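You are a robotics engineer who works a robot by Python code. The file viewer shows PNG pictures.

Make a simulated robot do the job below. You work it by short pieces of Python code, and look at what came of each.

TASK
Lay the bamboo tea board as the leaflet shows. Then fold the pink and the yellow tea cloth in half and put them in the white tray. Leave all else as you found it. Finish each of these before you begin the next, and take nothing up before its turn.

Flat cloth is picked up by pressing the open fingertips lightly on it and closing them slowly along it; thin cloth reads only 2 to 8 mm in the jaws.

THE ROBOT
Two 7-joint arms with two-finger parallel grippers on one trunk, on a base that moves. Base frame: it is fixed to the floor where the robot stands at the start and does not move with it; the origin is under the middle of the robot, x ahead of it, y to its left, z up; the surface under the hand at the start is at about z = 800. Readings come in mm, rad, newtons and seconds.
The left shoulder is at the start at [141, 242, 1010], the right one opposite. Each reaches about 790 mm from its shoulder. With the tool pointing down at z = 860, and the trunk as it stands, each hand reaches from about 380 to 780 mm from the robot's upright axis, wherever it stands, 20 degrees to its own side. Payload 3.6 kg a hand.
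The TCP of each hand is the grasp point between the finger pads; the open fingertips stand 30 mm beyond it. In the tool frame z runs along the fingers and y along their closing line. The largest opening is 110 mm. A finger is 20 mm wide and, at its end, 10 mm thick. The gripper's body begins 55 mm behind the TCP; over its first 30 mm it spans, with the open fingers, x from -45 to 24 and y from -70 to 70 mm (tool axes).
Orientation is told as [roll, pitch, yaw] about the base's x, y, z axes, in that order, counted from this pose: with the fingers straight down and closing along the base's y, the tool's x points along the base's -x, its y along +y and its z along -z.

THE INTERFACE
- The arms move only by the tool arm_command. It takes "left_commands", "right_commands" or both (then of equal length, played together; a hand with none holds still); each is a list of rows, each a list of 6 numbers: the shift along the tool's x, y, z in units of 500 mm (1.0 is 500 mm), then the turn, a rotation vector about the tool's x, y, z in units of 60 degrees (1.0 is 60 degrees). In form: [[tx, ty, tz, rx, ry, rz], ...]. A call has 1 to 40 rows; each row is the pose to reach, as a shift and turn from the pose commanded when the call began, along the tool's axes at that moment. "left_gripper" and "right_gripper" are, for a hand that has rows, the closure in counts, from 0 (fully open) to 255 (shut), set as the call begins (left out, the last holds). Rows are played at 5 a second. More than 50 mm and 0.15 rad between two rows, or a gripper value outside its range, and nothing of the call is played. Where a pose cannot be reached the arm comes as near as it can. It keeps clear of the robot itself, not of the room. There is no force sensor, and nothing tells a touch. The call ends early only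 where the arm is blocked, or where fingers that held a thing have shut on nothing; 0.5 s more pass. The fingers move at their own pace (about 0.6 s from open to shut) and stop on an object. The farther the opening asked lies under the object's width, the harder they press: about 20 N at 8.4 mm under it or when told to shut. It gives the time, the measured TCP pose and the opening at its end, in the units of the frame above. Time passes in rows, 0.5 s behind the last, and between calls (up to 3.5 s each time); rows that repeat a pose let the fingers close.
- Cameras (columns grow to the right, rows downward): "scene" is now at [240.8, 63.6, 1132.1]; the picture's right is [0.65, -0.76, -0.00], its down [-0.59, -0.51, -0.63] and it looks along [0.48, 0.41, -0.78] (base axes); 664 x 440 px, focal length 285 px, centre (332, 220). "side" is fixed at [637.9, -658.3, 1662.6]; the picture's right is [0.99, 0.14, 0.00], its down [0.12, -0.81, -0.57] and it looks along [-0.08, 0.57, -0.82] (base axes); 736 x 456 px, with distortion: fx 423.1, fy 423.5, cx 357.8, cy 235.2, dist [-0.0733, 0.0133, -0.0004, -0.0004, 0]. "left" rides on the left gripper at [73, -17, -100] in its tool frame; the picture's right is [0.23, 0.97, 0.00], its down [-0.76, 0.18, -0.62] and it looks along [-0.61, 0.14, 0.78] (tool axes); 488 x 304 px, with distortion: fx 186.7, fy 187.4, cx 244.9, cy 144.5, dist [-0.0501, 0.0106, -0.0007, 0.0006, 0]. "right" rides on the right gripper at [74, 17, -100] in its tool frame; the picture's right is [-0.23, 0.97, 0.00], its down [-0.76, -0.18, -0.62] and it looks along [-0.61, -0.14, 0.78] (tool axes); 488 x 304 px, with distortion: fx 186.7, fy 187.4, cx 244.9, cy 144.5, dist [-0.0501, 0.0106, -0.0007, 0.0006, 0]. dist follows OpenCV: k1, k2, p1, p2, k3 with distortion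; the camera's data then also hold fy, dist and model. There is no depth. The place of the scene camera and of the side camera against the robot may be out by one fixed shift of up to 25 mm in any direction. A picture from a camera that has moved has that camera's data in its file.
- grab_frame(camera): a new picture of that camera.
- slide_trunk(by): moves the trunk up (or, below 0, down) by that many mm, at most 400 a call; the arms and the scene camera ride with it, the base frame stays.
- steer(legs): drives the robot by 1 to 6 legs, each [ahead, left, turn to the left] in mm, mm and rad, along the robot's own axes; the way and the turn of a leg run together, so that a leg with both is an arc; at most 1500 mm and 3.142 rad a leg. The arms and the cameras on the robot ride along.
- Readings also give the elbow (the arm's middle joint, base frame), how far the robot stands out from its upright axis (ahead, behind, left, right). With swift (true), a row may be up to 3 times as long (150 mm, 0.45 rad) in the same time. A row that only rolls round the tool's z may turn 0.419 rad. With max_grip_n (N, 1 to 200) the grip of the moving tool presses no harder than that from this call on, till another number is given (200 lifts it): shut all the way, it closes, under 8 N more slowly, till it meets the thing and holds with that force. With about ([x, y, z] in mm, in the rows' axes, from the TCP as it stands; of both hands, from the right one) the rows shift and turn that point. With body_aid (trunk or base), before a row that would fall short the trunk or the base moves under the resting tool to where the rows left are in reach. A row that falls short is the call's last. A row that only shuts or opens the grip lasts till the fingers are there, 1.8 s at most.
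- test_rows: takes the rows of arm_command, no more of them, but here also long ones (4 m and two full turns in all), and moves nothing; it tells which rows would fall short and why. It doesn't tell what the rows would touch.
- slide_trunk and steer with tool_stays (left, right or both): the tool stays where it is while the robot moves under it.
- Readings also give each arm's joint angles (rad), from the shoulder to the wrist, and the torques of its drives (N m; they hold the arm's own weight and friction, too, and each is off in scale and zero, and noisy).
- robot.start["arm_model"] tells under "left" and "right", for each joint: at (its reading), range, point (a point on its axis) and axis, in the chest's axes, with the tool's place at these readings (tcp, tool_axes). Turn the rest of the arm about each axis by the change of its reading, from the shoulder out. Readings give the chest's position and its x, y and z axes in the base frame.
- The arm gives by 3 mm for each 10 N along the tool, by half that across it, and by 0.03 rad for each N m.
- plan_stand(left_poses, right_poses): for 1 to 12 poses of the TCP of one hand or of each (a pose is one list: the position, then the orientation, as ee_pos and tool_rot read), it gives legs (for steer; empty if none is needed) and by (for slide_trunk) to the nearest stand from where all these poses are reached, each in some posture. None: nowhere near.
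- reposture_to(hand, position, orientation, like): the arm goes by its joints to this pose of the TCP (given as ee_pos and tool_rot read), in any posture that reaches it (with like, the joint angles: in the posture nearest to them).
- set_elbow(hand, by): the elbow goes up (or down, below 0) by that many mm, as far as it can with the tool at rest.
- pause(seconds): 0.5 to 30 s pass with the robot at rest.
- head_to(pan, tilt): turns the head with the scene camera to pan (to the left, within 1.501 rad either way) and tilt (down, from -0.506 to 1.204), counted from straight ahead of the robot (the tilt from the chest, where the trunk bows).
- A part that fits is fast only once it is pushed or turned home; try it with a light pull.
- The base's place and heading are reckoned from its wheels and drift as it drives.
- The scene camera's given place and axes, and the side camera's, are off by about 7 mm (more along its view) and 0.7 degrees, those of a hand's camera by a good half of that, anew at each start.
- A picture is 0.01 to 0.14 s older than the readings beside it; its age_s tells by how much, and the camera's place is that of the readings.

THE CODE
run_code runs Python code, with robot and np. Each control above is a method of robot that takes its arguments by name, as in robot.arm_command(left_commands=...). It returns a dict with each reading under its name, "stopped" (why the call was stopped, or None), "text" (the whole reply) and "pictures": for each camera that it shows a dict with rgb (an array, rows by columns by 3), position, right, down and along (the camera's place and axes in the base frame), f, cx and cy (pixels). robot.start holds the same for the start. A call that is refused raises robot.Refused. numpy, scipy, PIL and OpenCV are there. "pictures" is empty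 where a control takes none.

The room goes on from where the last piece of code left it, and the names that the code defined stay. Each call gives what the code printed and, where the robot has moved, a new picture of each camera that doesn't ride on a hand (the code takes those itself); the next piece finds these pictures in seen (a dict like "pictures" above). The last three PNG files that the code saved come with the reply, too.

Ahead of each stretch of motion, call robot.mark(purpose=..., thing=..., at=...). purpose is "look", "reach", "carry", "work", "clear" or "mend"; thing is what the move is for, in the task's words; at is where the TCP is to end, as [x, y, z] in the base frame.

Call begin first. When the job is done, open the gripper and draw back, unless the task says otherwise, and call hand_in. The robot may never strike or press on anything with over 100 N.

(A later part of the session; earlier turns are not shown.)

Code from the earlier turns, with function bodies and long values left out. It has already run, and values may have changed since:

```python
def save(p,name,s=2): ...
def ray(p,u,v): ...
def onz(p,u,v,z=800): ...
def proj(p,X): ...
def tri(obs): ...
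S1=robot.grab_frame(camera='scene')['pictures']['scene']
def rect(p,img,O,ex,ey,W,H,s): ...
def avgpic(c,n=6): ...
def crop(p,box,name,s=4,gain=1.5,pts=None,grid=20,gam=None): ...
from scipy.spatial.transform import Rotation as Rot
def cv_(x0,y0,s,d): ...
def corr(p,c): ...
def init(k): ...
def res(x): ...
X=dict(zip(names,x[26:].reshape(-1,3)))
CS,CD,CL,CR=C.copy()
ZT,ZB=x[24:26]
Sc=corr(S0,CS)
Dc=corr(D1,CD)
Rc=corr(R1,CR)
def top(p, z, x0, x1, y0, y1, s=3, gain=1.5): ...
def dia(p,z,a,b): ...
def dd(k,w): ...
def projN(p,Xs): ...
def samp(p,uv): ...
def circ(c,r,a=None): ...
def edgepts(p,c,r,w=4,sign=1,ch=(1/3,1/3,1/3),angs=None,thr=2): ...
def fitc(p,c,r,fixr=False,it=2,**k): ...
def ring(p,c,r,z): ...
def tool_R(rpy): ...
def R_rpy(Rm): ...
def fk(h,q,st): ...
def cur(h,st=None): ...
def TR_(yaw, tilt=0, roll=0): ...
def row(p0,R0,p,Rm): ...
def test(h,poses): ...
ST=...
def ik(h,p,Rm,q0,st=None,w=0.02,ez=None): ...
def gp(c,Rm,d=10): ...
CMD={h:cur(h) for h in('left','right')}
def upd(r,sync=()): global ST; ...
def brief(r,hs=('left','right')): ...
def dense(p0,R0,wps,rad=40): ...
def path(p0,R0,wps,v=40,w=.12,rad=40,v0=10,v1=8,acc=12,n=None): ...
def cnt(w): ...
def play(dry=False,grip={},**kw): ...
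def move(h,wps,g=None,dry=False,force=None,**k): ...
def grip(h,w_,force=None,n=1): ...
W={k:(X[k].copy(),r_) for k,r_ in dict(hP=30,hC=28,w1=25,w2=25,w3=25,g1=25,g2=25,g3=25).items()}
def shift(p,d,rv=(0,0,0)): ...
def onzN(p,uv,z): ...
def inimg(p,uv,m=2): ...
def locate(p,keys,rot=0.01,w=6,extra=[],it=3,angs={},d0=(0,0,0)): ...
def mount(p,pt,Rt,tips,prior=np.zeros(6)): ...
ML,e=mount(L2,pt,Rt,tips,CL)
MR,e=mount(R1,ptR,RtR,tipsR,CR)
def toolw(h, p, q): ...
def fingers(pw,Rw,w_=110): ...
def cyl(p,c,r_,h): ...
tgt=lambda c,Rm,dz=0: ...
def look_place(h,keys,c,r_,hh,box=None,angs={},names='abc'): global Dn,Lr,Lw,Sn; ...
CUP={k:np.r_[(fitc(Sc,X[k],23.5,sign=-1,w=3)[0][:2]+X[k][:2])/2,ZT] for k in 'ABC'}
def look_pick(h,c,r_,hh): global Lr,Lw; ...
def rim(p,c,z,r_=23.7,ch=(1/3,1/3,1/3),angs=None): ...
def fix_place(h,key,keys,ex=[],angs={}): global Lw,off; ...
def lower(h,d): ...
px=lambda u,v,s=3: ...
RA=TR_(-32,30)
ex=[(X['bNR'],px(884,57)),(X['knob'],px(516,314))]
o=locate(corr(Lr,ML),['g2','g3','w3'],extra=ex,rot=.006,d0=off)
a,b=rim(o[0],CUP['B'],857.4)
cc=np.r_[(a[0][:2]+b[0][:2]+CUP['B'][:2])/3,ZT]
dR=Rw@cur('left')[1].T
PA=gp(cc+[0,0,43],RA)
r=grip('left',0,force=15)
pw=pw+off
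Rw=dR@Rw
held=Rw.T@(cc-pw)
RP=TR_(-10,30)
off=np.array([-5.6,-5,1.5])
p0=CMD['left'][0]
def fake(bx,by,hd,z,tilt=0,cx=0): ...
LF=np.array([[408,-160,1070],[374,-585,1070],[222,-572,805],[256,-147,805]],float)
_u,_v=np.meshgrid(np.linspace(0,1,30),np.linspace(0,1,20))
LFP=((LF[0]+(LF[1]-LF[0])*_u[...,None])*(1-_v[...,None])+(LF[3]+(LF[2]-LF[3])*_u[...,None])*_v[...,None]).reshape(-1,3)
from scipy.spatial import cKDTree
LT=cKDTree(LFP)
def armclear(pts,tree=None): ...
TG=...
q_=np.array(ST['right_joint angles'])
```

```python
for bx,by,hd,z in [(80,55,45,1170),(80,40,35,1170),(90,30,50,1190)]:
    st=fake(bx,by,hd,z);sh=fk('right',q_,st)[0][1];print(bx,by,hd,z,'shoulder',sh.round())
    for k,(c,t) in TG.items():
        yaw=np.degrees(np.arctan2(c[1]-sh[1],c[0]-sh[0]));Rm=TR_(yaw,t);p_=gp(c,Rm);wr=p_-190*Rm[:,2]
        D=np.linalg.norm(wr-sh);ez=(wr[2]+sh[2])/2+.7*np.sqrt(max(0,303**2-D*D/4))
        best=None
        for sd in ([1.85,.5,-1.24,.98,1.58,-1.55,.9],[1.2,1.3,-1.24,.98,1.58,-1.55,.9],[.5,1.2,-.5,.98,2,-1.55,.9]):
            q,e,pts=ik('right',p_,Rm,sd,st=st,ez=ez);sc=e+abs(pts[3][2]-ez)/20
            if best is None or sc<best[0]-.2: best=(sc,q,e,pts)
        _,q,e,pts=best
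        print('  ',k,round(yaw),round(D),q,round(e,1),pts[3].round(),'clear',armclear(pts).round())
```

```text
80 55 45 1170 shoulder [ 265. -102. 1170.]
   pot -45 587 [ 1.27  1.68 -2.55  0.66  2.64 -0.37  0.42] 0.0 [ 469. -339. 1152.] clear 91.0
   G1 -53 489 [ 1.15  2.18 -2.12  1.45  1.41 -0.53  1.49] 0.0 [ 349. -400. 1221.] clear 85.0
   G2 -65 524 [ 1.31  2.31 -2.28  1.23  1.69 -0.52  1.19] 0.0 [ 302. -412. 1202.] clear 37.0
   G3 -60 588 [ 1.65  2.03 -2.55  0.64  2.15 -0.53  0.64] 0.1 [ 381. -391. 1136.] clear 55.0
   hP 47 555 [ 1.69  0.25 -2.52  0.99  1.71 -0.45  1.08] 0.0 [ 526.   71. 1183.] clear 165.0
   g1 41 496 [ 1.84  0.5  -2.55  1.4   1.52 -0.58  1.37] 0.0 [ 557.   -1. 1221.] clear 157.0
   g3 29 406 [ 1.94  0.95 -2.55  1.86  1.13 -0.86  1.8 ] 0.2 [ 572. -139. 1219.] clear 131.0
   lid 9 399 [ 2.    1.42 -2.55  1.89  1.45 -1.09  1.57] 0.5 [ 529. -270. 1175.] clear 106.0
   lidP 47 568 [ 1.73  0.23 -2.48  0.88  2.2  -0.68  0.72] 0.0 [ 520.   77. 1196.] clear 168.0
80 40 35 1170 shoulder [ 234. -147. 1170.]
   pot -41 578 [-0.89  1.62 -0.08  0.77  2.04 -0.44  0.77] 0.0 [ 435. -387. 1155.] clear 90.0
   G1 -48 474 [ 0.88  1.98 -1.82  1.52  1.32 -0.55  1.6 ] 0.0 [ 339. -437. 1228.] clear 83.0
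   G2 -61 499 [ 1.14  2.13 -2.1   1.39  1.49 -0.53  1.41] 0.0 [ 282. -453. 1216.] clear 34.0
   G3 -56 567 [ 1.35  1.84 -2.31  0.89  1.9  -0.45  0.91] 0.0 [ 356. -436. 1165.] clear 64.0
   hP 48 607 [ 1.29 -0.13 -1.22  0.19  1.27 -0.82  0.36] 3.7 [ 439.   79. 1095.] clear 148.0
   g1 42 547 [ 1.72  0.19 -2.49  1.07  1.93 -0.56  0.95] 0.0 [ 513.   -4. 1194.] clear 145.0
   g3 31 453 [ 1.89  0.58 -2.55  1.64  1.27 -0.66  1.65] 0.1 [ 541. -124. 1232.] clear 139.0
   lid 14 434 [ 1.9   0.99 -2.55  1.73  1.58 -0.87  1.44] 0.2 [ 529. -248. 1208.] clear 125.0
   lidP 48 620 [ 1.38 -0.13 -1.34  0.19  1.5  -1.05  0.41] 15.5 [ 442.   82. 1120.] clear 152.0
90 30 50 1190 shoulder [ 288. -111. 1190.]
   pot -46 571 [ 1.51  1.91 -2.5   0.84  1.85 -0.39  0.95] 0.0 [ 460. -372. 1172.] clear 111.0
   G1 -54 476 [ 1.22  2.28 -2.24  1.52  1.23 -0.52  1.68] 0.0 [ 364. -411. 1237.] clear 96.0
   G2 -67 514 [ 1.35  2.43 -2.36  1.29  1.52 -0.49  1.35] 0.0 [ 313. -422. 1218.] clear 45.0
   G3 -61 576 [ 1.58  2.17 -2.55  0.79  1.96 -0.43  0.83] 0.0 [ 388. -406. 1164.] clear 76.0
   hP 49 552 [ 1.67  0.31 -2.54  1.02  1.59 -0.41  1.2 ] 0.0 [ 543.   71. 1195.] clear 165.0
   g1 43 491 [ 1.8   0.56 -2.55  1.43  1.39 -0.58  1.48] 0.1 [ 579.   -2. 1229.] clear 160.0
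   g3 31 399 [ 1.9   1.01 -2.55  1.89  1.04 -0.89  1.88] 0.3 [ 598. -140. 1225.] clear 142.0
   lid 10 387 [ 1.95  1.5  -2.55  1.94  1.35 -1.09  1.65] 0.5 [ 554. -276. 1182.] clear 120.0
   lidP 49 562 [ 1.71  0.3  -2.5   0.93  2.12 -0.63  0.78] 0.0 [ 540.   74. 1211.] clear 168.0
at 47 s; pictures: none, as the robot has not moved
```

```python
def low(bx,by,hd=0): return fake(bx,by,hd,1016.3,.346,122.5)
def solve(h,st,p_,Rm,seeds,sw=-.05):
    sh=fk(h,seeds[0],st)[0][1];wr=p_-190*Rm[:,2];D=np.linalg.norm(wr-sh);ez=(wr[2]+sh[2])/2+sw*np.sqrt(max(0,303**2-D*D/4));best=None
    for sd in seeds:
        q,e,pts=ik(h,p_,Rm,sd,st=st,ez=ez);sc=e+abs(pts[3][2]-ez)/20
        if best is None or sc<best[0]-.2: best=(sc,q,e,pts)
    return best[1:]
SA=[[1.85,.6,-1.4,1.1,1.58,-1.55,.9]];SB=[[1.85,.6,-1.4,1.1,-2.2,1.5,2.6]]
for nm,st,ks in [('pick',low(-35,-420),['pot','G1','G2']),('place',low(37,430),['hP','g3'])]:
  for k in ks:
    c=TG[k][0]
    for yaw in(-20,0,20,40):
        Rm=TR_(yaw,30)
        qa,ea,pa=solve('right',st,gp(c,Rm),Rm,SA);qb,eb,pb=solve('right',st,gp(c,Rm),Rm,SB)
        print(nm,k,yaw,'A',qa,round(ea,1),armclear(pa).round(),'B',qb,round(eb,1))
print([onz(Dc,u,v,0).round() for u,v in[(230,88),(296,97),(357,97),(470,92),(66,197),(85,192),(200,22)]])
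print([onz(Sc,u,v,0).round() for u,v in[(130,218),(36,270)]])
```

```text
pick pot -20 A [ 1.92  0.28 -1.51  0.97  1.57 -1.63  1.56] 0.0 125.0 B [ 1.98 -0.09 -0.89  0.05 -2.84  1.59  2.98] 80.2
pick pot 0 A [ 1.92  0.38 -1.51  1.06  1.62 -1.45  1.15] 0.0 147.0 B [ 1.73  0.22 -0.91  0.83 -2.84  1.73  2.98] 34.1
pick pot 20 A [ 1.92  0.43 -1.51  1.04  1.77 -1.32  0.66] 0.0 157.0 B [ 1.82  0.42 -1.3   1.04 -2.31  1.45  2.98] 0.6
pick pot 40 A [ 1.92  0.42 -1.51  0.9   2.03 -1.31  0.12] 0.0 154.0 B [ 1.92  0.42 -1.51  0.9  -1.85  1.31  2.53] 0.0
pick G1 -20 A [ 1.89  0.49 -1.5   1.75  1.7  -2.01  2.24] 0.0 123.0 B [ 1.85  0.31 -1.13  1.06 -2.84  2.3   2.98] 169.0
pick G1 0 A [ 1.89  0.6  -1.5   1.82  1.61 -1.75  1.78] 0.0 124.0 B [ 1.56  0.5  -0.87  1.56 -2.84  2.14  2.98] 101.0
pick G1 20 A [ 1.89  0.69 -1.5   1.83  1.62 -1.51  1.28] 0.0 136.0 B [ 1.44  0.54 -0.84  1.77 -2.84  2.01  2.98] 25.1
pick G1 40 A [ 1.89  0.74 -1.5   1.77  1.76 -1.34  0.75] 0.0 158.0 B [ 1.65  0.69 -1.17  1.77 -2.36  1.59  2.98] 1.0
pick G2 -20 A [ 1.87  0.9  -1.48  2.22  1.76 -2.07  2.33] 0.0 72.0 B [ 1.28  0.92 -0.52  1.99 -2.84  2.41  2.98] 153.6
pick G2 0 A [ 1.86  1.02 -1.47  2.26  1.63 -1.76  1.8 ] 0.0 89.0 B [ 1.15  0.87 -0.47  2.13 -2.84  2.26  2.98] 78.6
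pick G2 20 A [ 1.85  1.12 -1.45  2.23  1.65 -1.5   1.25] 0.0 119.0 B [ 1.13  0.85 -0.55  2.22 -2.84  2.13  2.98] 4.2
pick G2 40 A [ 1.85  1.17 -1.45  2.15  1.8  -1.34  0.69] 0.0 152.0 B [ 1.53  1.13 -1.08  2.15 -2.21  1.52  2.98] 0.9
place hP -20 A [ 1.93  0.19 -1.49  1.4   1.71 -2.    2.18] 0.0 321.0 B [ 2.07 -0.35 -1.16  0.05 -2.84  2.01  2.98] 138.2
place hP 0 A [ 1.93  0.3  -1.49  1.51  1.64 -1.77  1.76] 0.0 294.0 B [ 1.8   0.12 -1.03  1.03 -2.84  2.07  2.98] 106.6
place hP 20 A [ 1.93  0.39 -1.49  1.55  1.65 -1.55  1.3 ] 0.0 269.0 B [ 1.61  0.27 -0.95  1.43 -2.84  1.97  2.98] 36.0
place hP 40 A [ 1.93  0.45 -1.49  1.51  1.77 -1.38  0.79] 0.0 253.0 B [ 1.72  0.4  -1.18  1.5  -2.44  1.64  2.98] 1.0
place g3 -20 A [ 1.91  0.91 -1.49  1.81  1.65 -1.79  1.8 ] 0.0 118.0 B [ 1.54  0.8  -0.77  1.53 -2.84  2.18  2.98] 102.8
place g3 0 A [ 1.91  1.   -1.48  1.82  1.65 -1.54  1.31] 0.0 99.0 B [ 1.36  0.81 -0.65  1.75 -2.84  2.05  2.98] 27.5
place g3 20 A [ 1.91  1.05 -1.49  1.76  1.78 -1.37  0.78] 0.0 90.0 B [ 1.55  0.99 -1.    1.76 -2.39  1.64  2.98] 1.1
place g3 40 A [ 1.92  1.06 -1.49  1.65  2.01 -1.33  0.26] 0.0 89.0 B [ 1.92  1.06 -1.49  1.65 -1.88  1.33  2.65] 0.0
[array([-486., 1508.,    0.]), array([ -43., 1470.,    0.]), array([ 334., 1521.,    0.]), array([1036., 1677.,    0.]), array([-1075.,   515.,     0.]), array([-988.,  561.,    0.]), array([-986., 2283.,    0.])]
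[array([ 284., 1453.,    0.]), array([-129., 1474.,    0.])]
at 47 s; pictures: none, as the robot has not moved
```

```python
st=low(0,0);q0=np.array(ST['right_joint angles'])
def wallx(y): return 911.4+(y-513)*0.0866
for tp,yaw,tilt in [([600,-330,1130],10,30),([620,-330,1170],10,45),([640,-320,1200],10,60),([600,-300,1200],15,60),([660,-330,1220],10,70),([660,-330,1160],10,55)]:
    Rm=TR_(yaw,tilt);q,e,pts=solve('right',st,np.array(tp,float),Rm,[[2.4,.9,-1.6,1.5,2,-2,1.3]],sw=0.1)
    tr=[fk('right',q0+(q-q0)*t,st)[0] for t in np.linspace(0,1,31)];tc=np.array([a[-1] for a in tr])
    d=np.array(tp)-tc[0];L=np.linalg.norm(d);d/=L;s_=np.clip((tc-tc[0])@d,0,L);dev=np.linalg.norm(tc-tc[0]-s_[:,None]*d,axis=1).max()
    print(tp,tilt,q,round(e,1),pts[3].round(),'dev',dev.round(),'clear',min(armclear(a) for a in tr).round(),'end',armclear(pts).round(),'wall',min(wallx(a[1])-a[0] for a in tc).round(),'low',tc[:,2].min().round())
```

```text
[600, -330, 1130] 30 [ 2.84  0.92 -1.95  1.52  2.44 -1.79  0.95] 0.0 [ 277. -473. 1171.] dev 232.0 clear 61.0 end 142.0 wall 122.0 low 1026.0
[620, -330, 1170] 45 [ 2.92  0.94 -2.02  1.56  2.25 -1.49  0.84] 0.0 [ 260. -479. 1176.] dev 197.0 clear 61.0 end 156.0 wall 142.0 low 1026.0
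[640, -320, 1200] 60 [ 2.95  0.97 -2.03  1.63  2.   -1.19  0.84] 0.0 [ 254. -485. 1172.] dev 164.0 clear 61.0 end 156.0 wall 159.0 low 1026.0
[600, -300, 1200] 60 [ 2.95  1.05 -1.93  1.77  2.04 -1.27  0.86] 0.1 [ 241. -500. 1157.] dev 168.0 clear 61.0 end 155.0 wall 194.0 low 1026.0
[660, -330, 1220] 70 [ 2.94  0.99 -2.06  1.62  1.83 -0.97  0.8 ] 0.0 [ 252. -489. 1167.] dev 150.0 clear 61.0 end 150.0 wall 158.0 low 1026.0
[660, -330, 1160] 55 [ 2.83  0.97 -2.    1.59  2.01 -1.21  0.79] 0.0 [ 271. -484. 1159.] dev 180.0 clear 61.0 end 131.0 wall 133.0 low 1026.0
at 47 s; pictures: none, as the robot has not moved
```

```python
p0=CMD['left'][0];PARK=np.array([450,400,970.])
robot.mark(purpose="clear",thing="white cup",at=PARK.tolist())
grip('left',57)
move('left',[(p0-RP[:,2]*80,RP,30),(PARK,TR_(0,10))],v=45)
tp=np.array([650,-330,1175.]);Rm=TR_(10,58)
q,e,pts=solve('right',ST,tp,Rm,[[2.4,.9,-1.6,1.5,2,-2,1.3]],sw=0.1);print(q,e)
robot.mark(purpose="reach",thing="blue tea pot",at=tp.tolist())
r=upd(robot.reposture_to(hand='right',position=tp.tolist(),orientation=R_rpy(Rm).tolist(),like=q.tolist()),sync=['right']);brief(r)
robot.mark(purpose="look",thing="way to the blue tea pot",at=tp.tolist())
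upd(robot.head_to(pan=-1.4,tilt=0.75))
S5=avgpic('scene');crop(S5,(0,0,664,440),'a.png',2,gam=.5,grid=0)
R5=avgpic('right');crop(R5,(0,0,488,304),'b.png',2,gam=.6,grid=0)
```

```text
t 47.4 stopped None chest [122.5, -0.2, 1017.5] base [-0.8, 2.5, -0.002]
left [783.7 128.4 871. ] [0.002, -0.529, -0.175] w 56.7 dcmd [0.  0.6 1.4] [ 0.  -0.3  0. ] elbow [448.2, 300.1, 992.2] q [ 1.83  0.28 -1.28  0.98  1.53 -1.52  0.96]
t 50.8 stopped None chest [122.4, -0.1, 1017.5] base [-0.8, 2.5, -0.002]
left [448.7 399.3 970.4] [0.0, -0.182, 0.0] w 56.7 dcmd [-1.3 -0.7  0.4] [ 0.  -0.4 -0. ] elbow [198.1, 549.0, 1035.0] q [ 2.21  1.46 -1.36  2.11  2.61 -2.33  1.53]
[ 2.89  0.99 -2.04  1.63  1.98 -1.17  0.81] 0.0005700205423961854
t 56.3 stopped None chest [122.6, 0.0, 1016.4] base [-0.8, 2.5, -0.002]
left [448.8 399.3 970.3] [0.002, -0.182, 0.0] w 56.7 dcmd [-1.2 -0.7  0.3] [ 0.1 -0.4  0. ] elbow [199.0, 549.0, 1034.0] q [ 2.22  1.46 -1.36  2.11  2.62 -2.34  1.54]
right [ 650.8 -329.8 1174.7] [0.0, -1.009, 0.174] w 109.9 dcmd [0. 0. 0.] [0. 0. 0.] elbow [264.1, -490.0, 1156.0] q [ 2.84  1.   -1.96  1.62  1.97 -1.22  0.82]
at 58 s; pictures: scene, side, a.png, b.png
```

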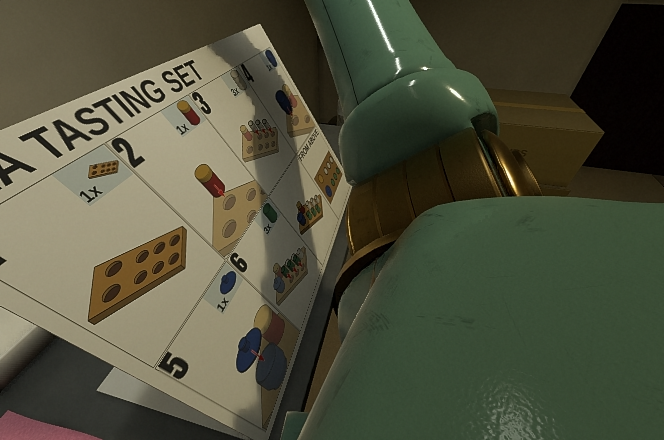

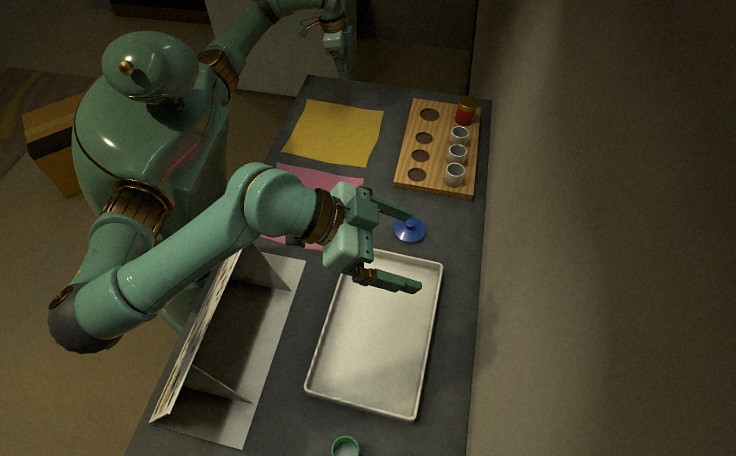

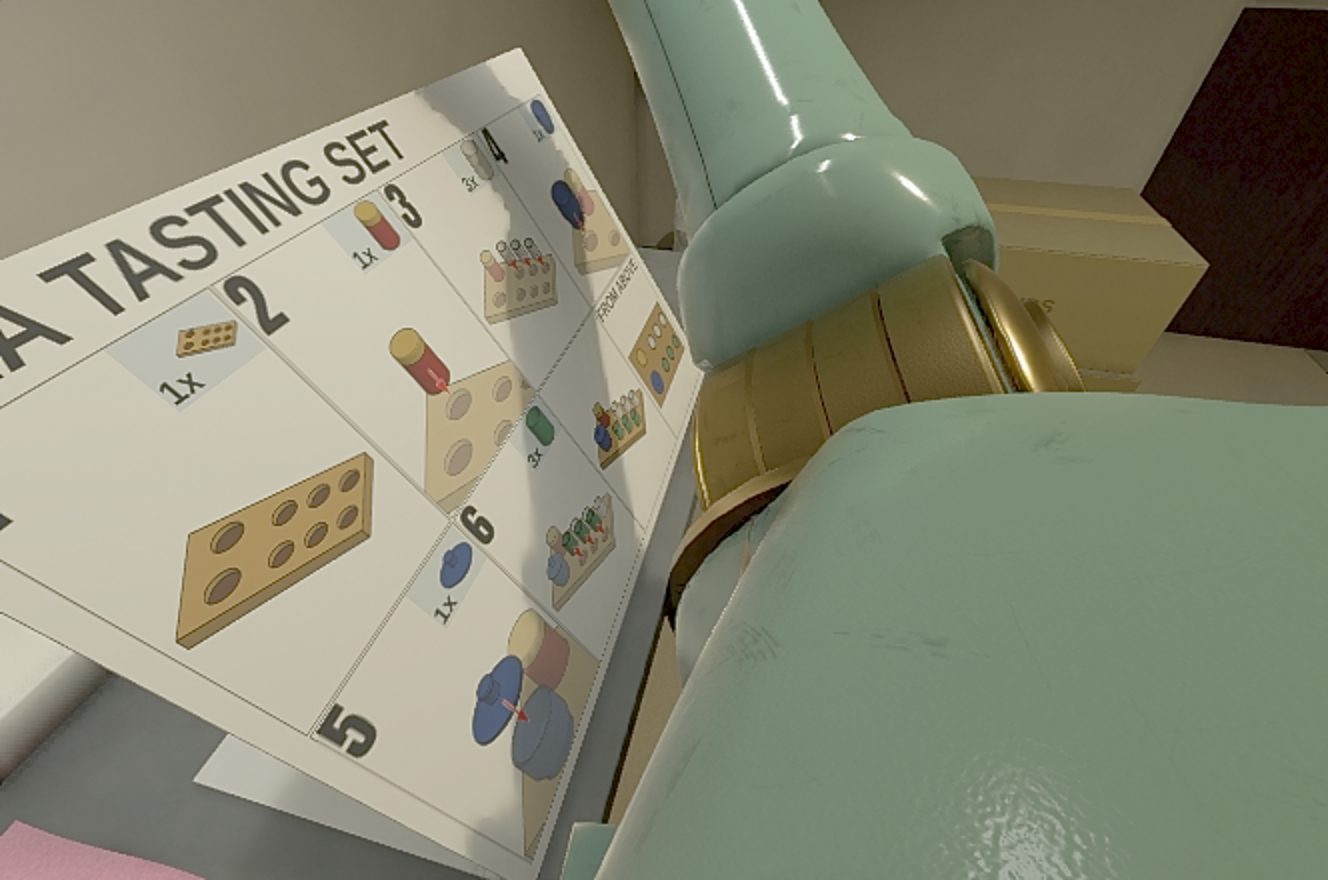

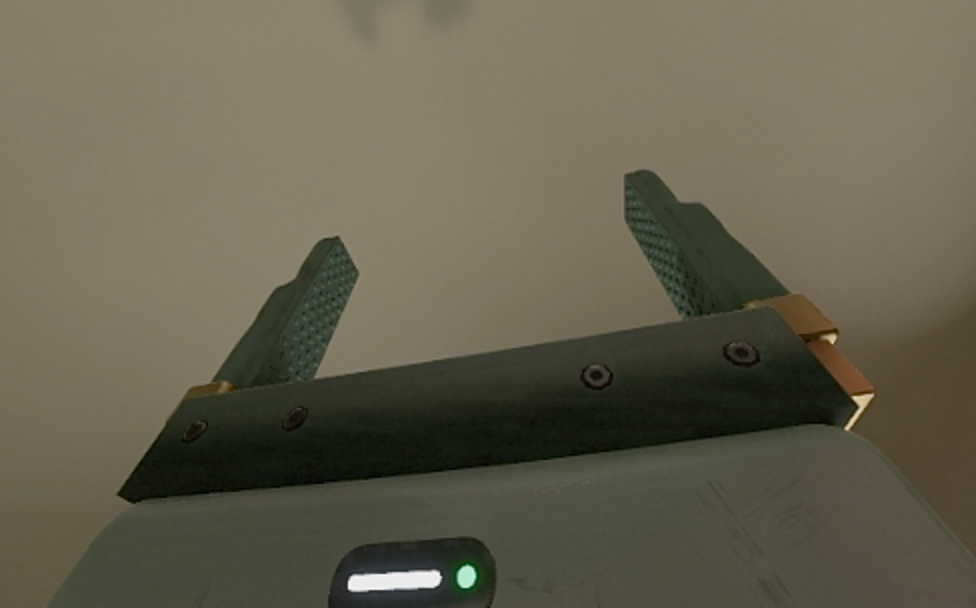

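```python
S5c=corr(S5,CS);S1c=corr(S1,CS);print(S5c['position'],S1c['position'])
for n,uv in dict(corner=(645,247),cab=(1170,330),boxTR=(1210,265),boxBR=(1135,375),boxTRb=(1140,190),base=(572,823)).items():
    print(n,[onz(S5c,uv[0]/2,uv[1]/2,z).round().tolist() for z in(0,150,300,450,600)])
print('boxTLb S1',[onz(S1c,1028/2,297/2,z).round().tolist() for z in(300,450,600,750)])
print('base in side',[onz(Dc,185,338,z).round().tolist() for z in(0,150,300)])
print('leaflet TR',tri([(S5c,521/2-.25,48/2-.25),(Dc,169,413)]),tri([(S5c,521/2-.25,48/2-.25),(S1c,347,100)]))
D5=corr(avgpic('side'),CD);crop(D5,(0,150,320,456),'a.png',4,gam=.5)
```

```text
[ 181.46 -111.93 1143.31] [ 212.64 -113.06 1161.09]
corner [[673.0, -2589.0, 0.0], [608.0, -2264.0, 150.0], [544.0, -1939.0, 300.0], [480.0, -1614.0, 450.0], [415.0, -1289.0, 600.0]]
cab [[-1378.0, -2213.0, 0.0], [-1173.0, -1937.0, 150.0], [-968.0, -1662.0, 300.0], [-764.0, -1386.0, 450.0], [-559.0, -1110.0, 600.0]]
boxTR [[-1803.0, -2816.0, 0.0], [-1543.0, -2461.0, 150.0], [-1282.0, -2106.0, 300.0], [-1022.0, -1752.0, 450.0], [-762.0, -1397.0, 600.0]]
boxBR [[-1128.0, -1890.0, 0.0], [-956.0, -1657.0, 150.0], [-785.0, -1423.0, 300.0], [-613.0, -1190.0, 450.0], [-441.0, -957.0, 600.0]]
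boxTRb [[-1900.0, -3751.0, 0.0], [-1627.0, -3274.0, 150.0], [-1354.0, -2796.0, 300.0], [-1081.0, -2319.0, 450.0], [-808.0, -1841.0, 600.0]]
base [[378.0, -348.0, 0.0], [352.0, -317.0, 150.0], [326.0, -286.0, 300.0], [301.0, -255.0, 450.0], [275.0, -224.0, 600.0]]
boxTLb S1 [[-254.0, -2851.0, 300.0], [-173.0, -2374.0, 450.0], [-91.0, -1897.0, 600.0], [-10.0, -1420.0, 750.0]]
base in side [[-154.0, -127.0, 0.0], [-82.0, -175.0, 150.0], [-10.0, -223.0, 300.0]]
leaflet TR (array([ 366.67, -574.79, 1067.83]), [6.6, 6.6]) (array([ 326.82, -450.16, 1088.62]), [13.9, 13.9])
at 58 s; pictures: a.png
```

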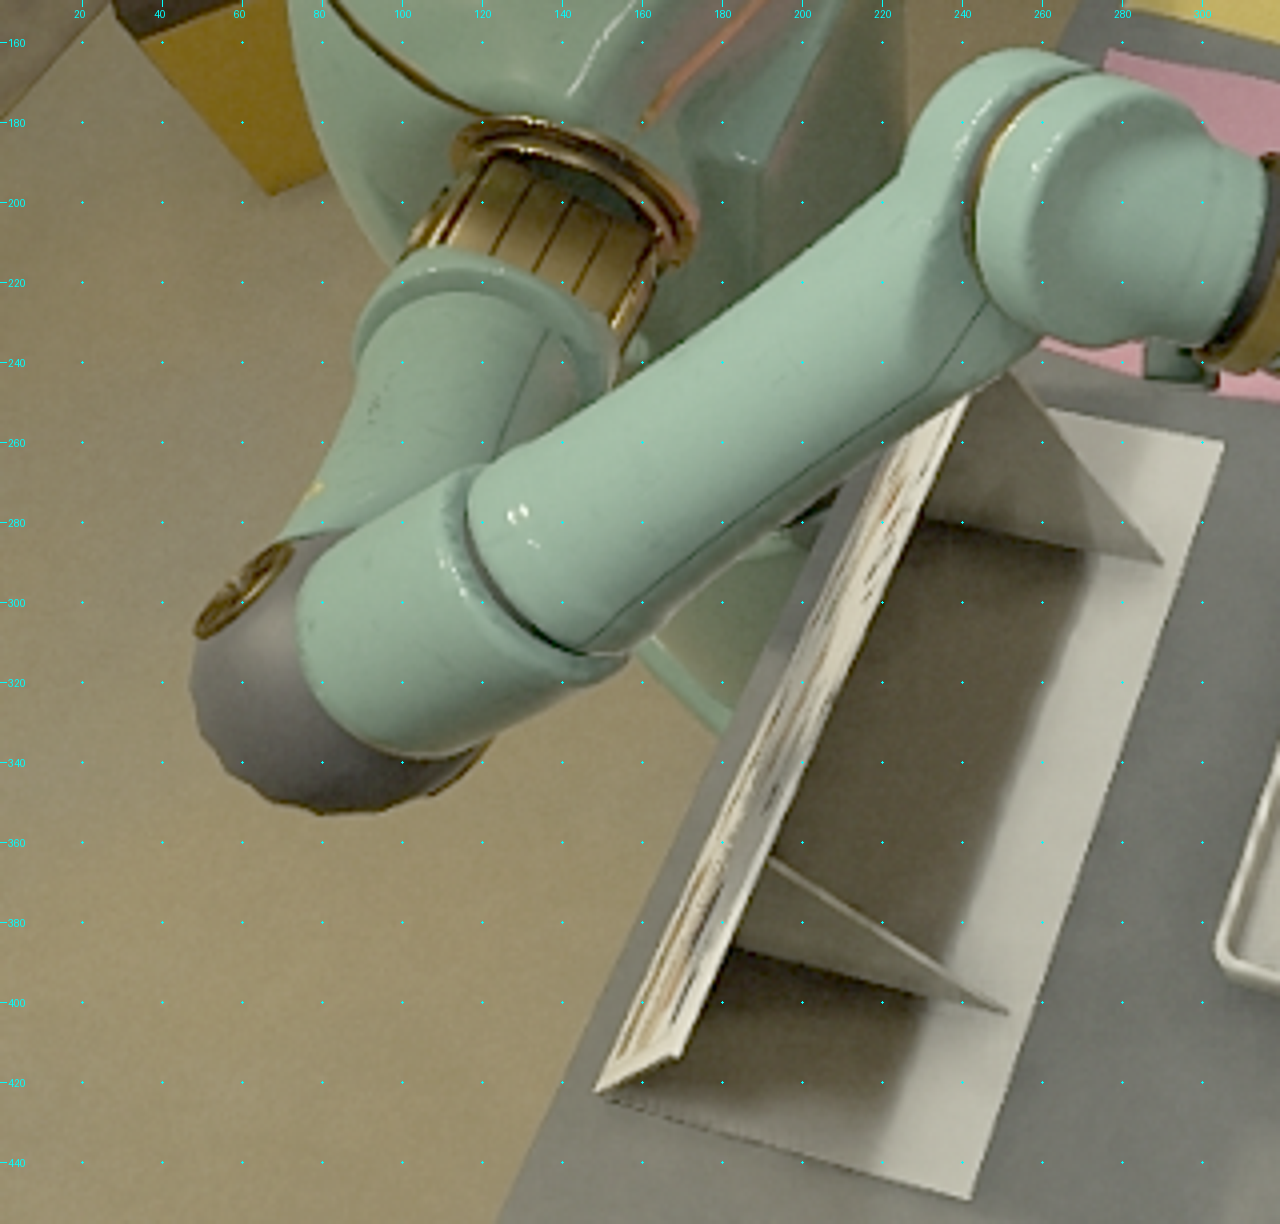

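```python
robot.mark(purpose="look",thing="table legs along the way",at=tp.tolist())
upd(robot.head_to(pan=1.48,tilt=0.85))
S6=avgpic('scene',10);S6c=corr(S6,CS);print(S6c['position'])
def vline(x,y): return np.array([[x,y,z] for z in range(0,800,25)])
crop(S6c,(0,0,664,440),'a.png',2,gam=.45,grid=0,pts=projN(S6c,np.vstack([vline(299,564),vline(345,510)])))
```

```text
[ 182.54  104.45 1132.57]
at 61 s; pictures: scene, side, a.png
```

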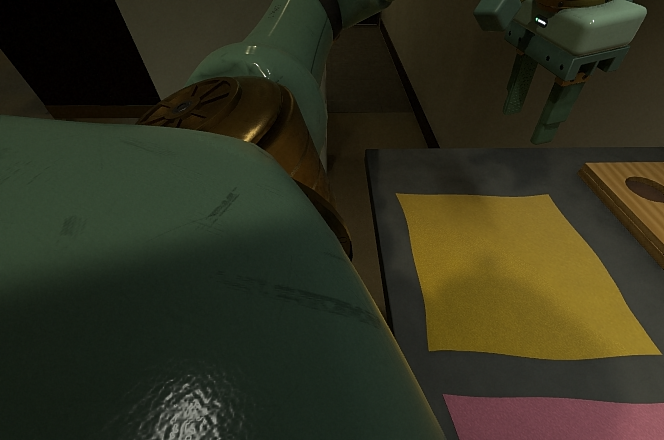

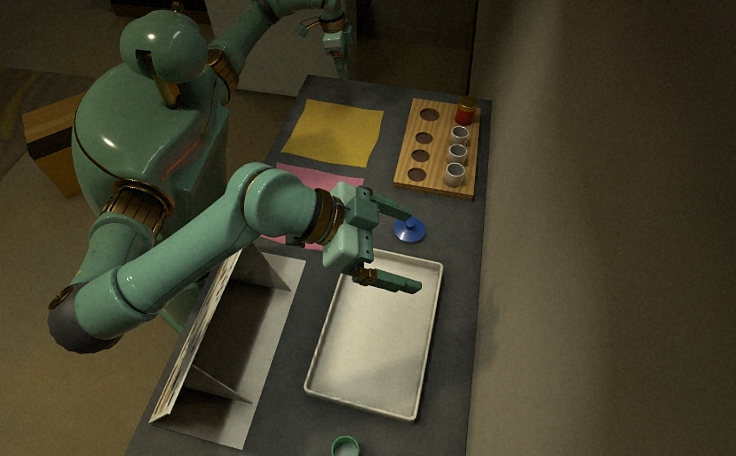

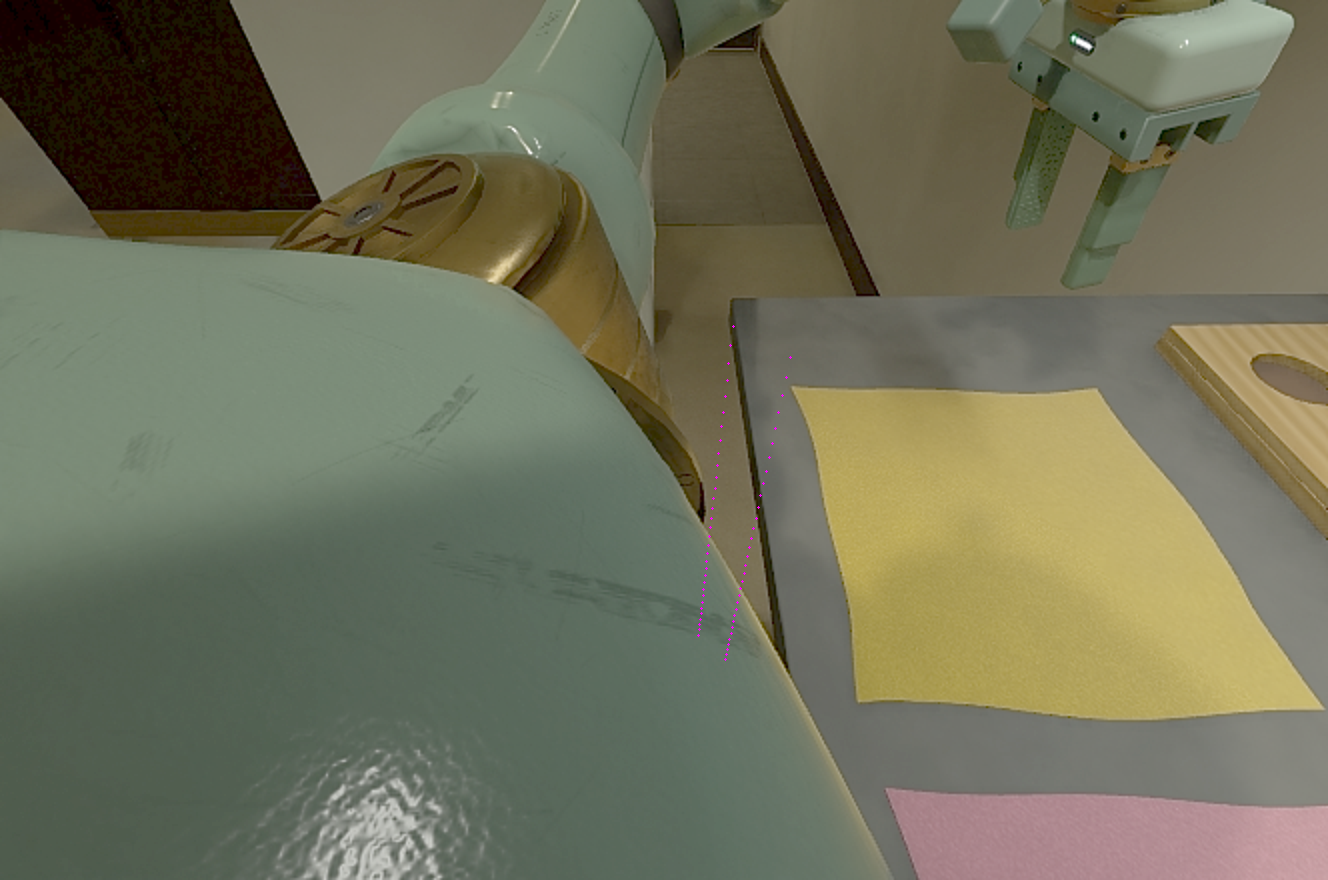

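```python
def drive(tx,ty,th=0.,corr_=(0,0,0)):
    x,y,h=ST['robot x, y, heading'];d=Rot.from_euler('z',-h).as_matrix()@[tx-x,ty-y,0]
    old={k:(Rot.from_euler('z',-h).as_matrix()@(CMD[k][0]-[x,y,0]),Rot.from_euler('z',-h).as_matrix()@CMD[k][1]) for k in CMD}
    dh=th-h
    r=upd(robot.steer(legs=[[float(d[0]),float(d[1]),float(dh) if abs(dh)>.012 else 0.]]))
    x,y,h=r['robot x, y, heading'];Rz=Rot.from_euler('z',h).as_matrix()
    for k in CMD:
        CMD[k]=(Rz@old[k][0]+[x,y,0],Rz@old[k][1])
        if np.linalg.norm(CMD[k][0]-cur(k)[0])>4: CMD[k]=cur(k)
    brief(r);return r
robot.mark(purpose="reach",thing="blue tea pot",at=[612,-725,1175])
upd(robot.head_to(pan=-0.33,tilt=0.62))
S7=avgpic('scene')
r=drive(-38,-392);print(r['text'][:300])
```

```text
t 66.4 stopped None chest [84.5, -387.7, 1016.4] base [-36.7, -387.3, -0.008]
left [413.9   9.6 970.1] [0.002, -0.181, -0.007] w 56.7 dcmd [-2.6  2.1  0.1] [ 0.1 -0.4 -0. ] elbow [165.1, 160.9, 1034.0] q [ 2.22  1.46 -1.36  2.1   2.62 -2.33  1.54]
right [ 610.3 -721.1 1174.9] [0.0, -1.009, 0.167] w 109.9 dcmd [-2.6  2.4  0.2] [-0.  -0.  -0.1] elbow [223.0, -878.9, 1156.1] q [ 2.84  1.   -1.96  1.62  1.97 -1.22  0.82]
time_s: 66.4
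left_ee_pos: [413.9, 9.6, 970.1]
left_tool_rot: [0.002, -0.181, -0.007]
left_gripper_width: 56.7
left_joint angles: [2.217, 1.459, -1.363, 2.105, 2.616, -2.335, 1.536]
left_joint torques: [8.17, -2.5, 5.62, -1.0, -0.14, 0.07, 0.11]
left_elbow: [165.1, 160.9, 1034.0]
right_ee_pos: [610.3
at 66 s; pictures: scene, side
```

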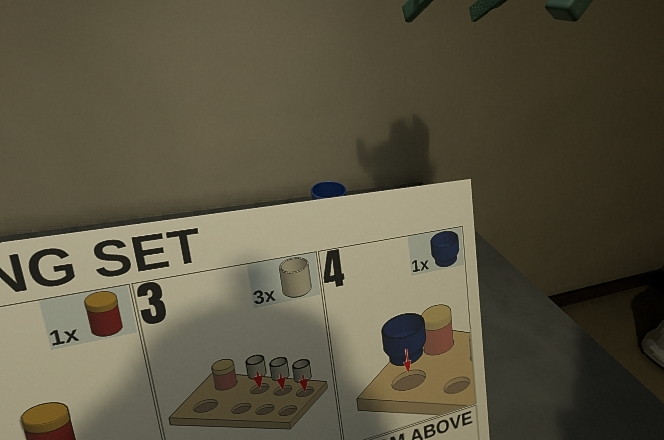

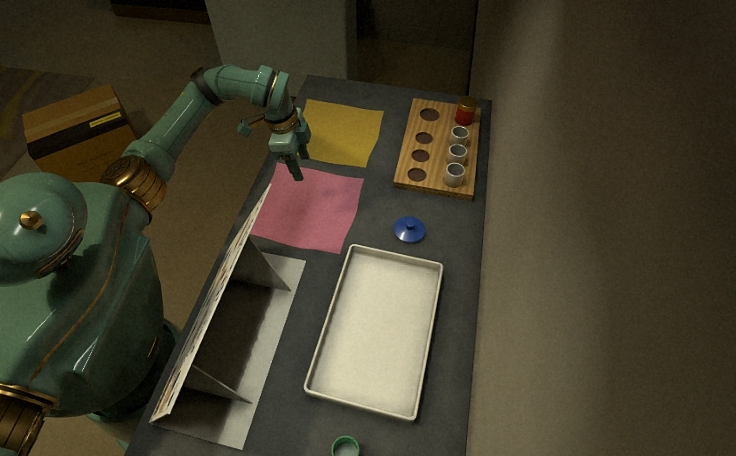

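```python
for h in CMD: CMD[h]=cur(h)
S8=corr(avgpic('scene'),CS);D8=corr(avgpic('side'),CD)
crop(S8,(290,165,370,215),'a.png',12,gam=.6,grid=10);crop(S8,(330,215,490,420),'b.png',5,gam=.7,grid=0)
print(tri([(S8,470.5,179),(Dc,169,413)]),tri([(S8,470.5,179),(S5c,260,23.7)]))
for z in(855,865,875): print(z,onz(S8,328,188,z),dia(S8,z,(310,190),(346,186)),onz(Rc,163,170,z))
print(onz(S8,418,182,ZT))
```

```text
(array([ 372.59, -574.46, 1070.02]), [2.3, 2.3]) (array([ 359.54, -566.25, 1074.28]), [3.4, 3.4])
855 [ 756.99 -606.51  855.  ] 79.9 [ 750.49 -595.92  855.  ]
865 [ 740.03 -600.78  865.  ] 77.3 [ 741.57 -587.42  865.  ]
875 [ 723.06 -595.05  875.  ] 74.6 [ 732.64 -578.92  875.  ]
[ 791.87 -866.68  805.65]
at 66 s; pictures: a.png, b.png
```

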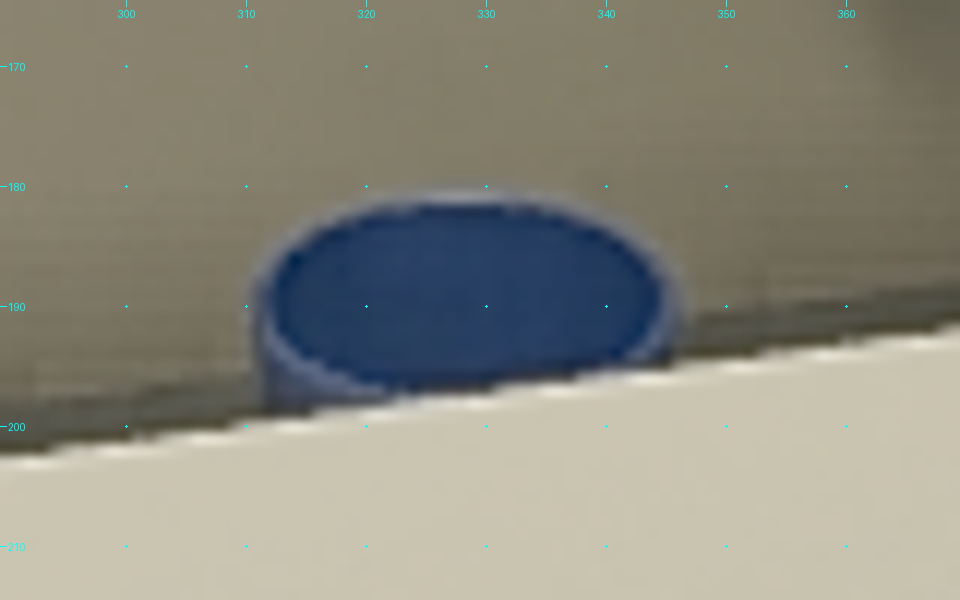

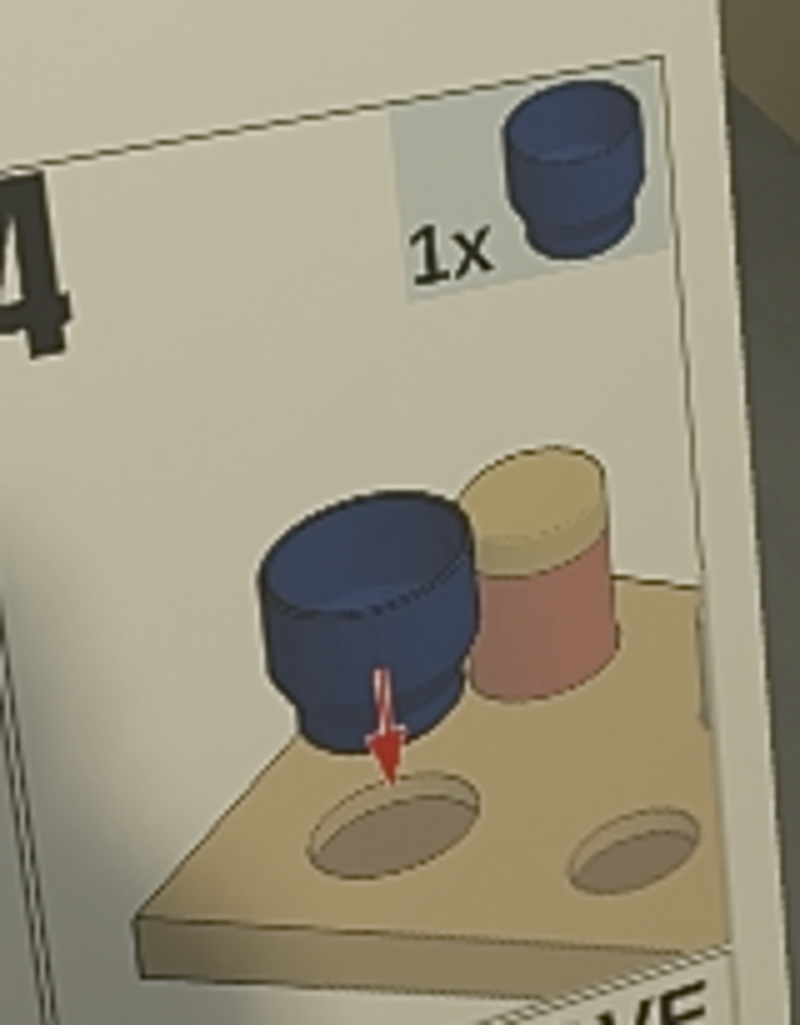

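```python
def check(h,ps,st=None,sw=-.05,step=2):
    st=st or ST;q=np.array(ST[h+'_joint angles']);out=[]
    for p_,Rm in ps[::step]+[ps[-1]]:
        q,e,pts=solve(h,st,p_,Rm,[q],sw=sw);out.append((int(armclear(pts)),int(LT.query(p_+Rm@[80,17 if h=='right' else -17,-110])[0]),round(e)))
    print('arm,cam,err',out,q)
LF[1]=[372,-577,1070];LF[2]=[224,-565,805]
LFP=((LF[0]+(LF[1]-LF[0])*_u[...,None])*(1-_v[...,None])+(LF[3]+(LF[2]-LF[3])*_u[...,None])*_v[...,None]).reshape(-1,3);LT=cKDTree(LFP)
RA=TR_(10,28);POT=np.array([738,-600,ZT]);PA=gp(POT+[0,0,46],RA);off=np.zeros(3)
wp=[(PA-RA[:,2]*190+[0,-15,0],RA,60),(PA-RA[:,2]*95,RA)]
ps=path(*CMD['right'],wp);check('right',ps);play(right=ps,dry=True)
```

```text
arm,cam,err [(215, 199, 0), (215, 177, 0), (207, 162, 0), (188, 174, 0), (176, 201, 0), (173, 208, 0)] [ 2.07  0.61 -1.48  1.31  1.88 -1.61  1.02]
10 rows: every row is in reach
at 66 s; pictures: scene, side
```

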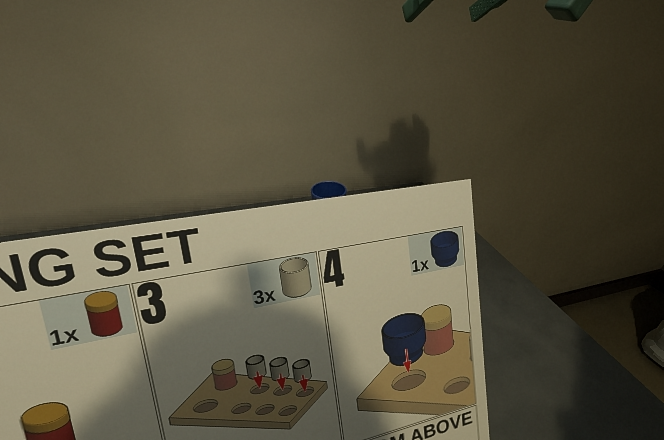

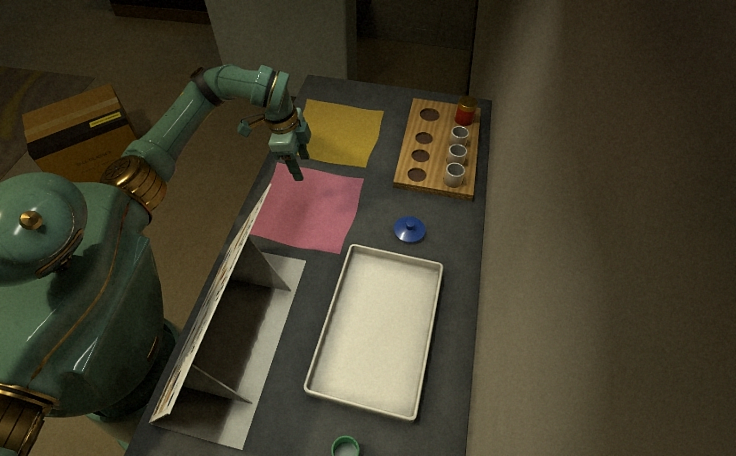

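```python
robot.mark(purpose="reach",thing="blue tea pot",at=PA.round().tolist())
play(right=ps)
look_pick('right',POT,38.5,60);R9=Lr;st9=ST
```

```text
t 68.8 stopped None chest [84.5, -387.4, 1016.4] base [-36.7, -387.3, -0.008]
right [ 689.5 -607.3  944.7] [-0.002, -0.487, 0.175] w 109.9 dcmd [0.  1.3 0.3] [-0.1  0.1 -0. ] elbow [357.9, -780.0, 1106.9] q [ 2.31  0.58 -1.9   1.32  2.04 -1.34  0.93]
at 69 s; pictures: scene, side, a.png
```

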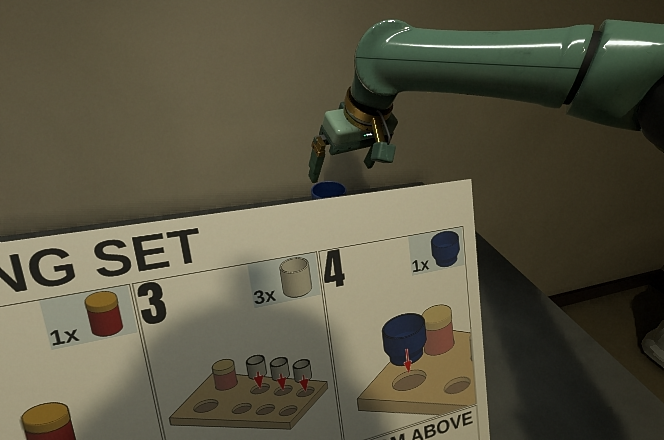

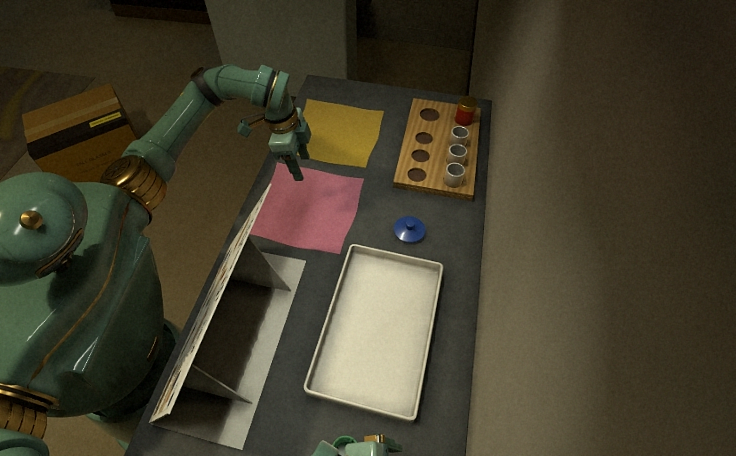

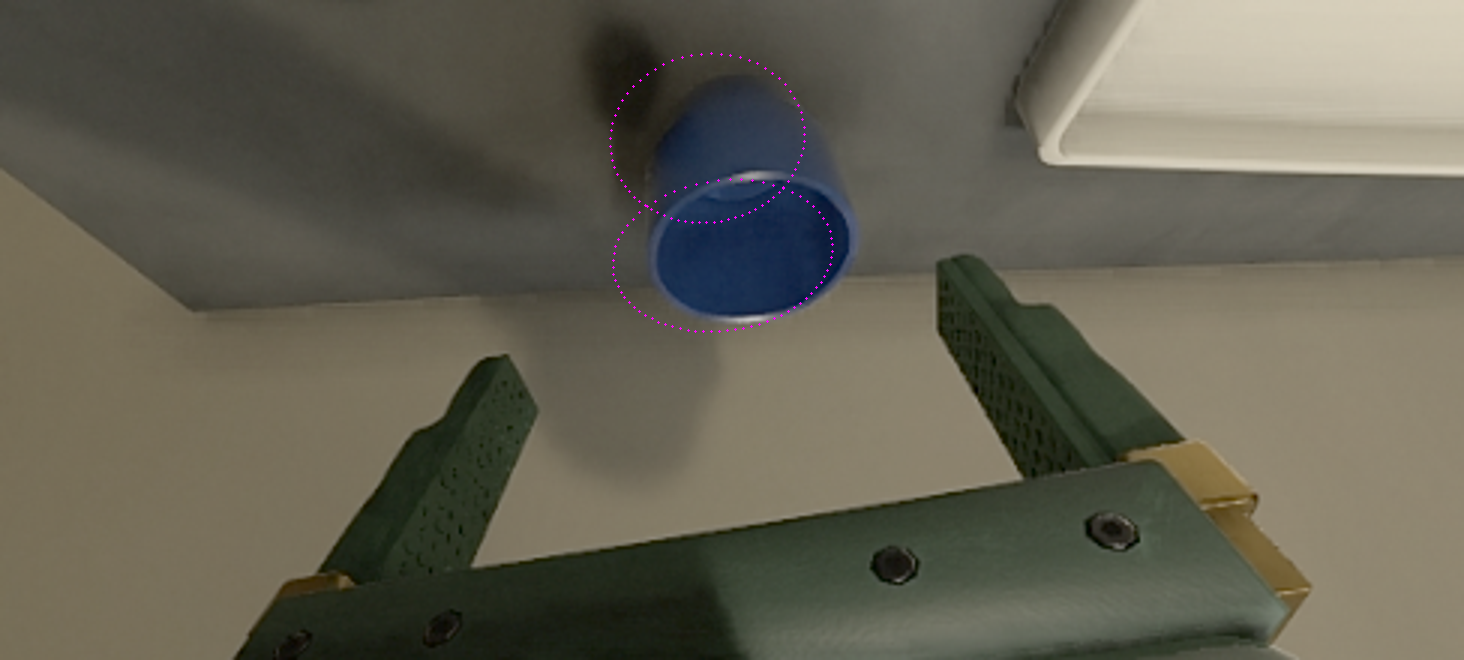

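```python
R9c=corr(R9,MR)
TBR=onz(Rc,262/3-.5,548/3-.5,ZT);print(TBR)
for z in (860,865,870):
    a=fitc(R9c,onz(R9c,751/3-.5,248/3-.5,z),35,sign=-1,w=4,ch=(-1,0,1),thr=.7);b=fitc(S8,onz(S8,328.4,189.3,z),37,sign=-1,w=4,ch=(-1,0,1),angs=np.arange(-120,120,4),thr=.5)
    print(z,a[:4],b[:4])
print('trFR',onz(R9c,*px(1050,157),838),X['trFR'],'TBR',onz(R9c,*px(194,310),ZT))
print('wall',[(onz(R9c,*px(u,v),ZT)[0]-wallx(onz(R9c,*px(u,v),ZT)[1])).round(1) for u,v in[(400,299),(900,276),(1400,259)]])
crop(R9c,(200,15,300,115),'a.png',10,gam=.55,grid=10)
crop(Rc,(145,135,195,190),'b.png',14,gam=.55,grid=10,pts=np.vstack([ring(Rc,[735,-590],36,865)]))
```

```text
[ 791.49 -870.72  805.65]
860 (array([ 740.68, -588.83,  860.  ]), np.float64(38.2), 0.21, 69) (array([ 744.2 , -602.51,  860.  ]), np.float64(37.36), 0.31, 60)
865 (array([ 735.4 , -589.41,  865.  ]), np.float64(36.91), 0.26, 72) (array([ 735.81, -599.67,  865.  ]), np.float64(36.73), 0.31, 60)
870 (array([ 729.66, -590.04,  870.  ]), np.float64(35.53), 0.27, 72) (array([ 727.43, -596.84,  870.  ]), np.float64(36.09), 0.28, 60)
trFR [ 726.92 -476.05  838.  ] [ 720.74 -483.17  837.5 ] TBR [ 794.22 -861.08  805.65]
wall [np.float64(3.4), np.float64(5.9), np.float64(7.0)]
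at 69 s; pictures: a.png, b.png
```

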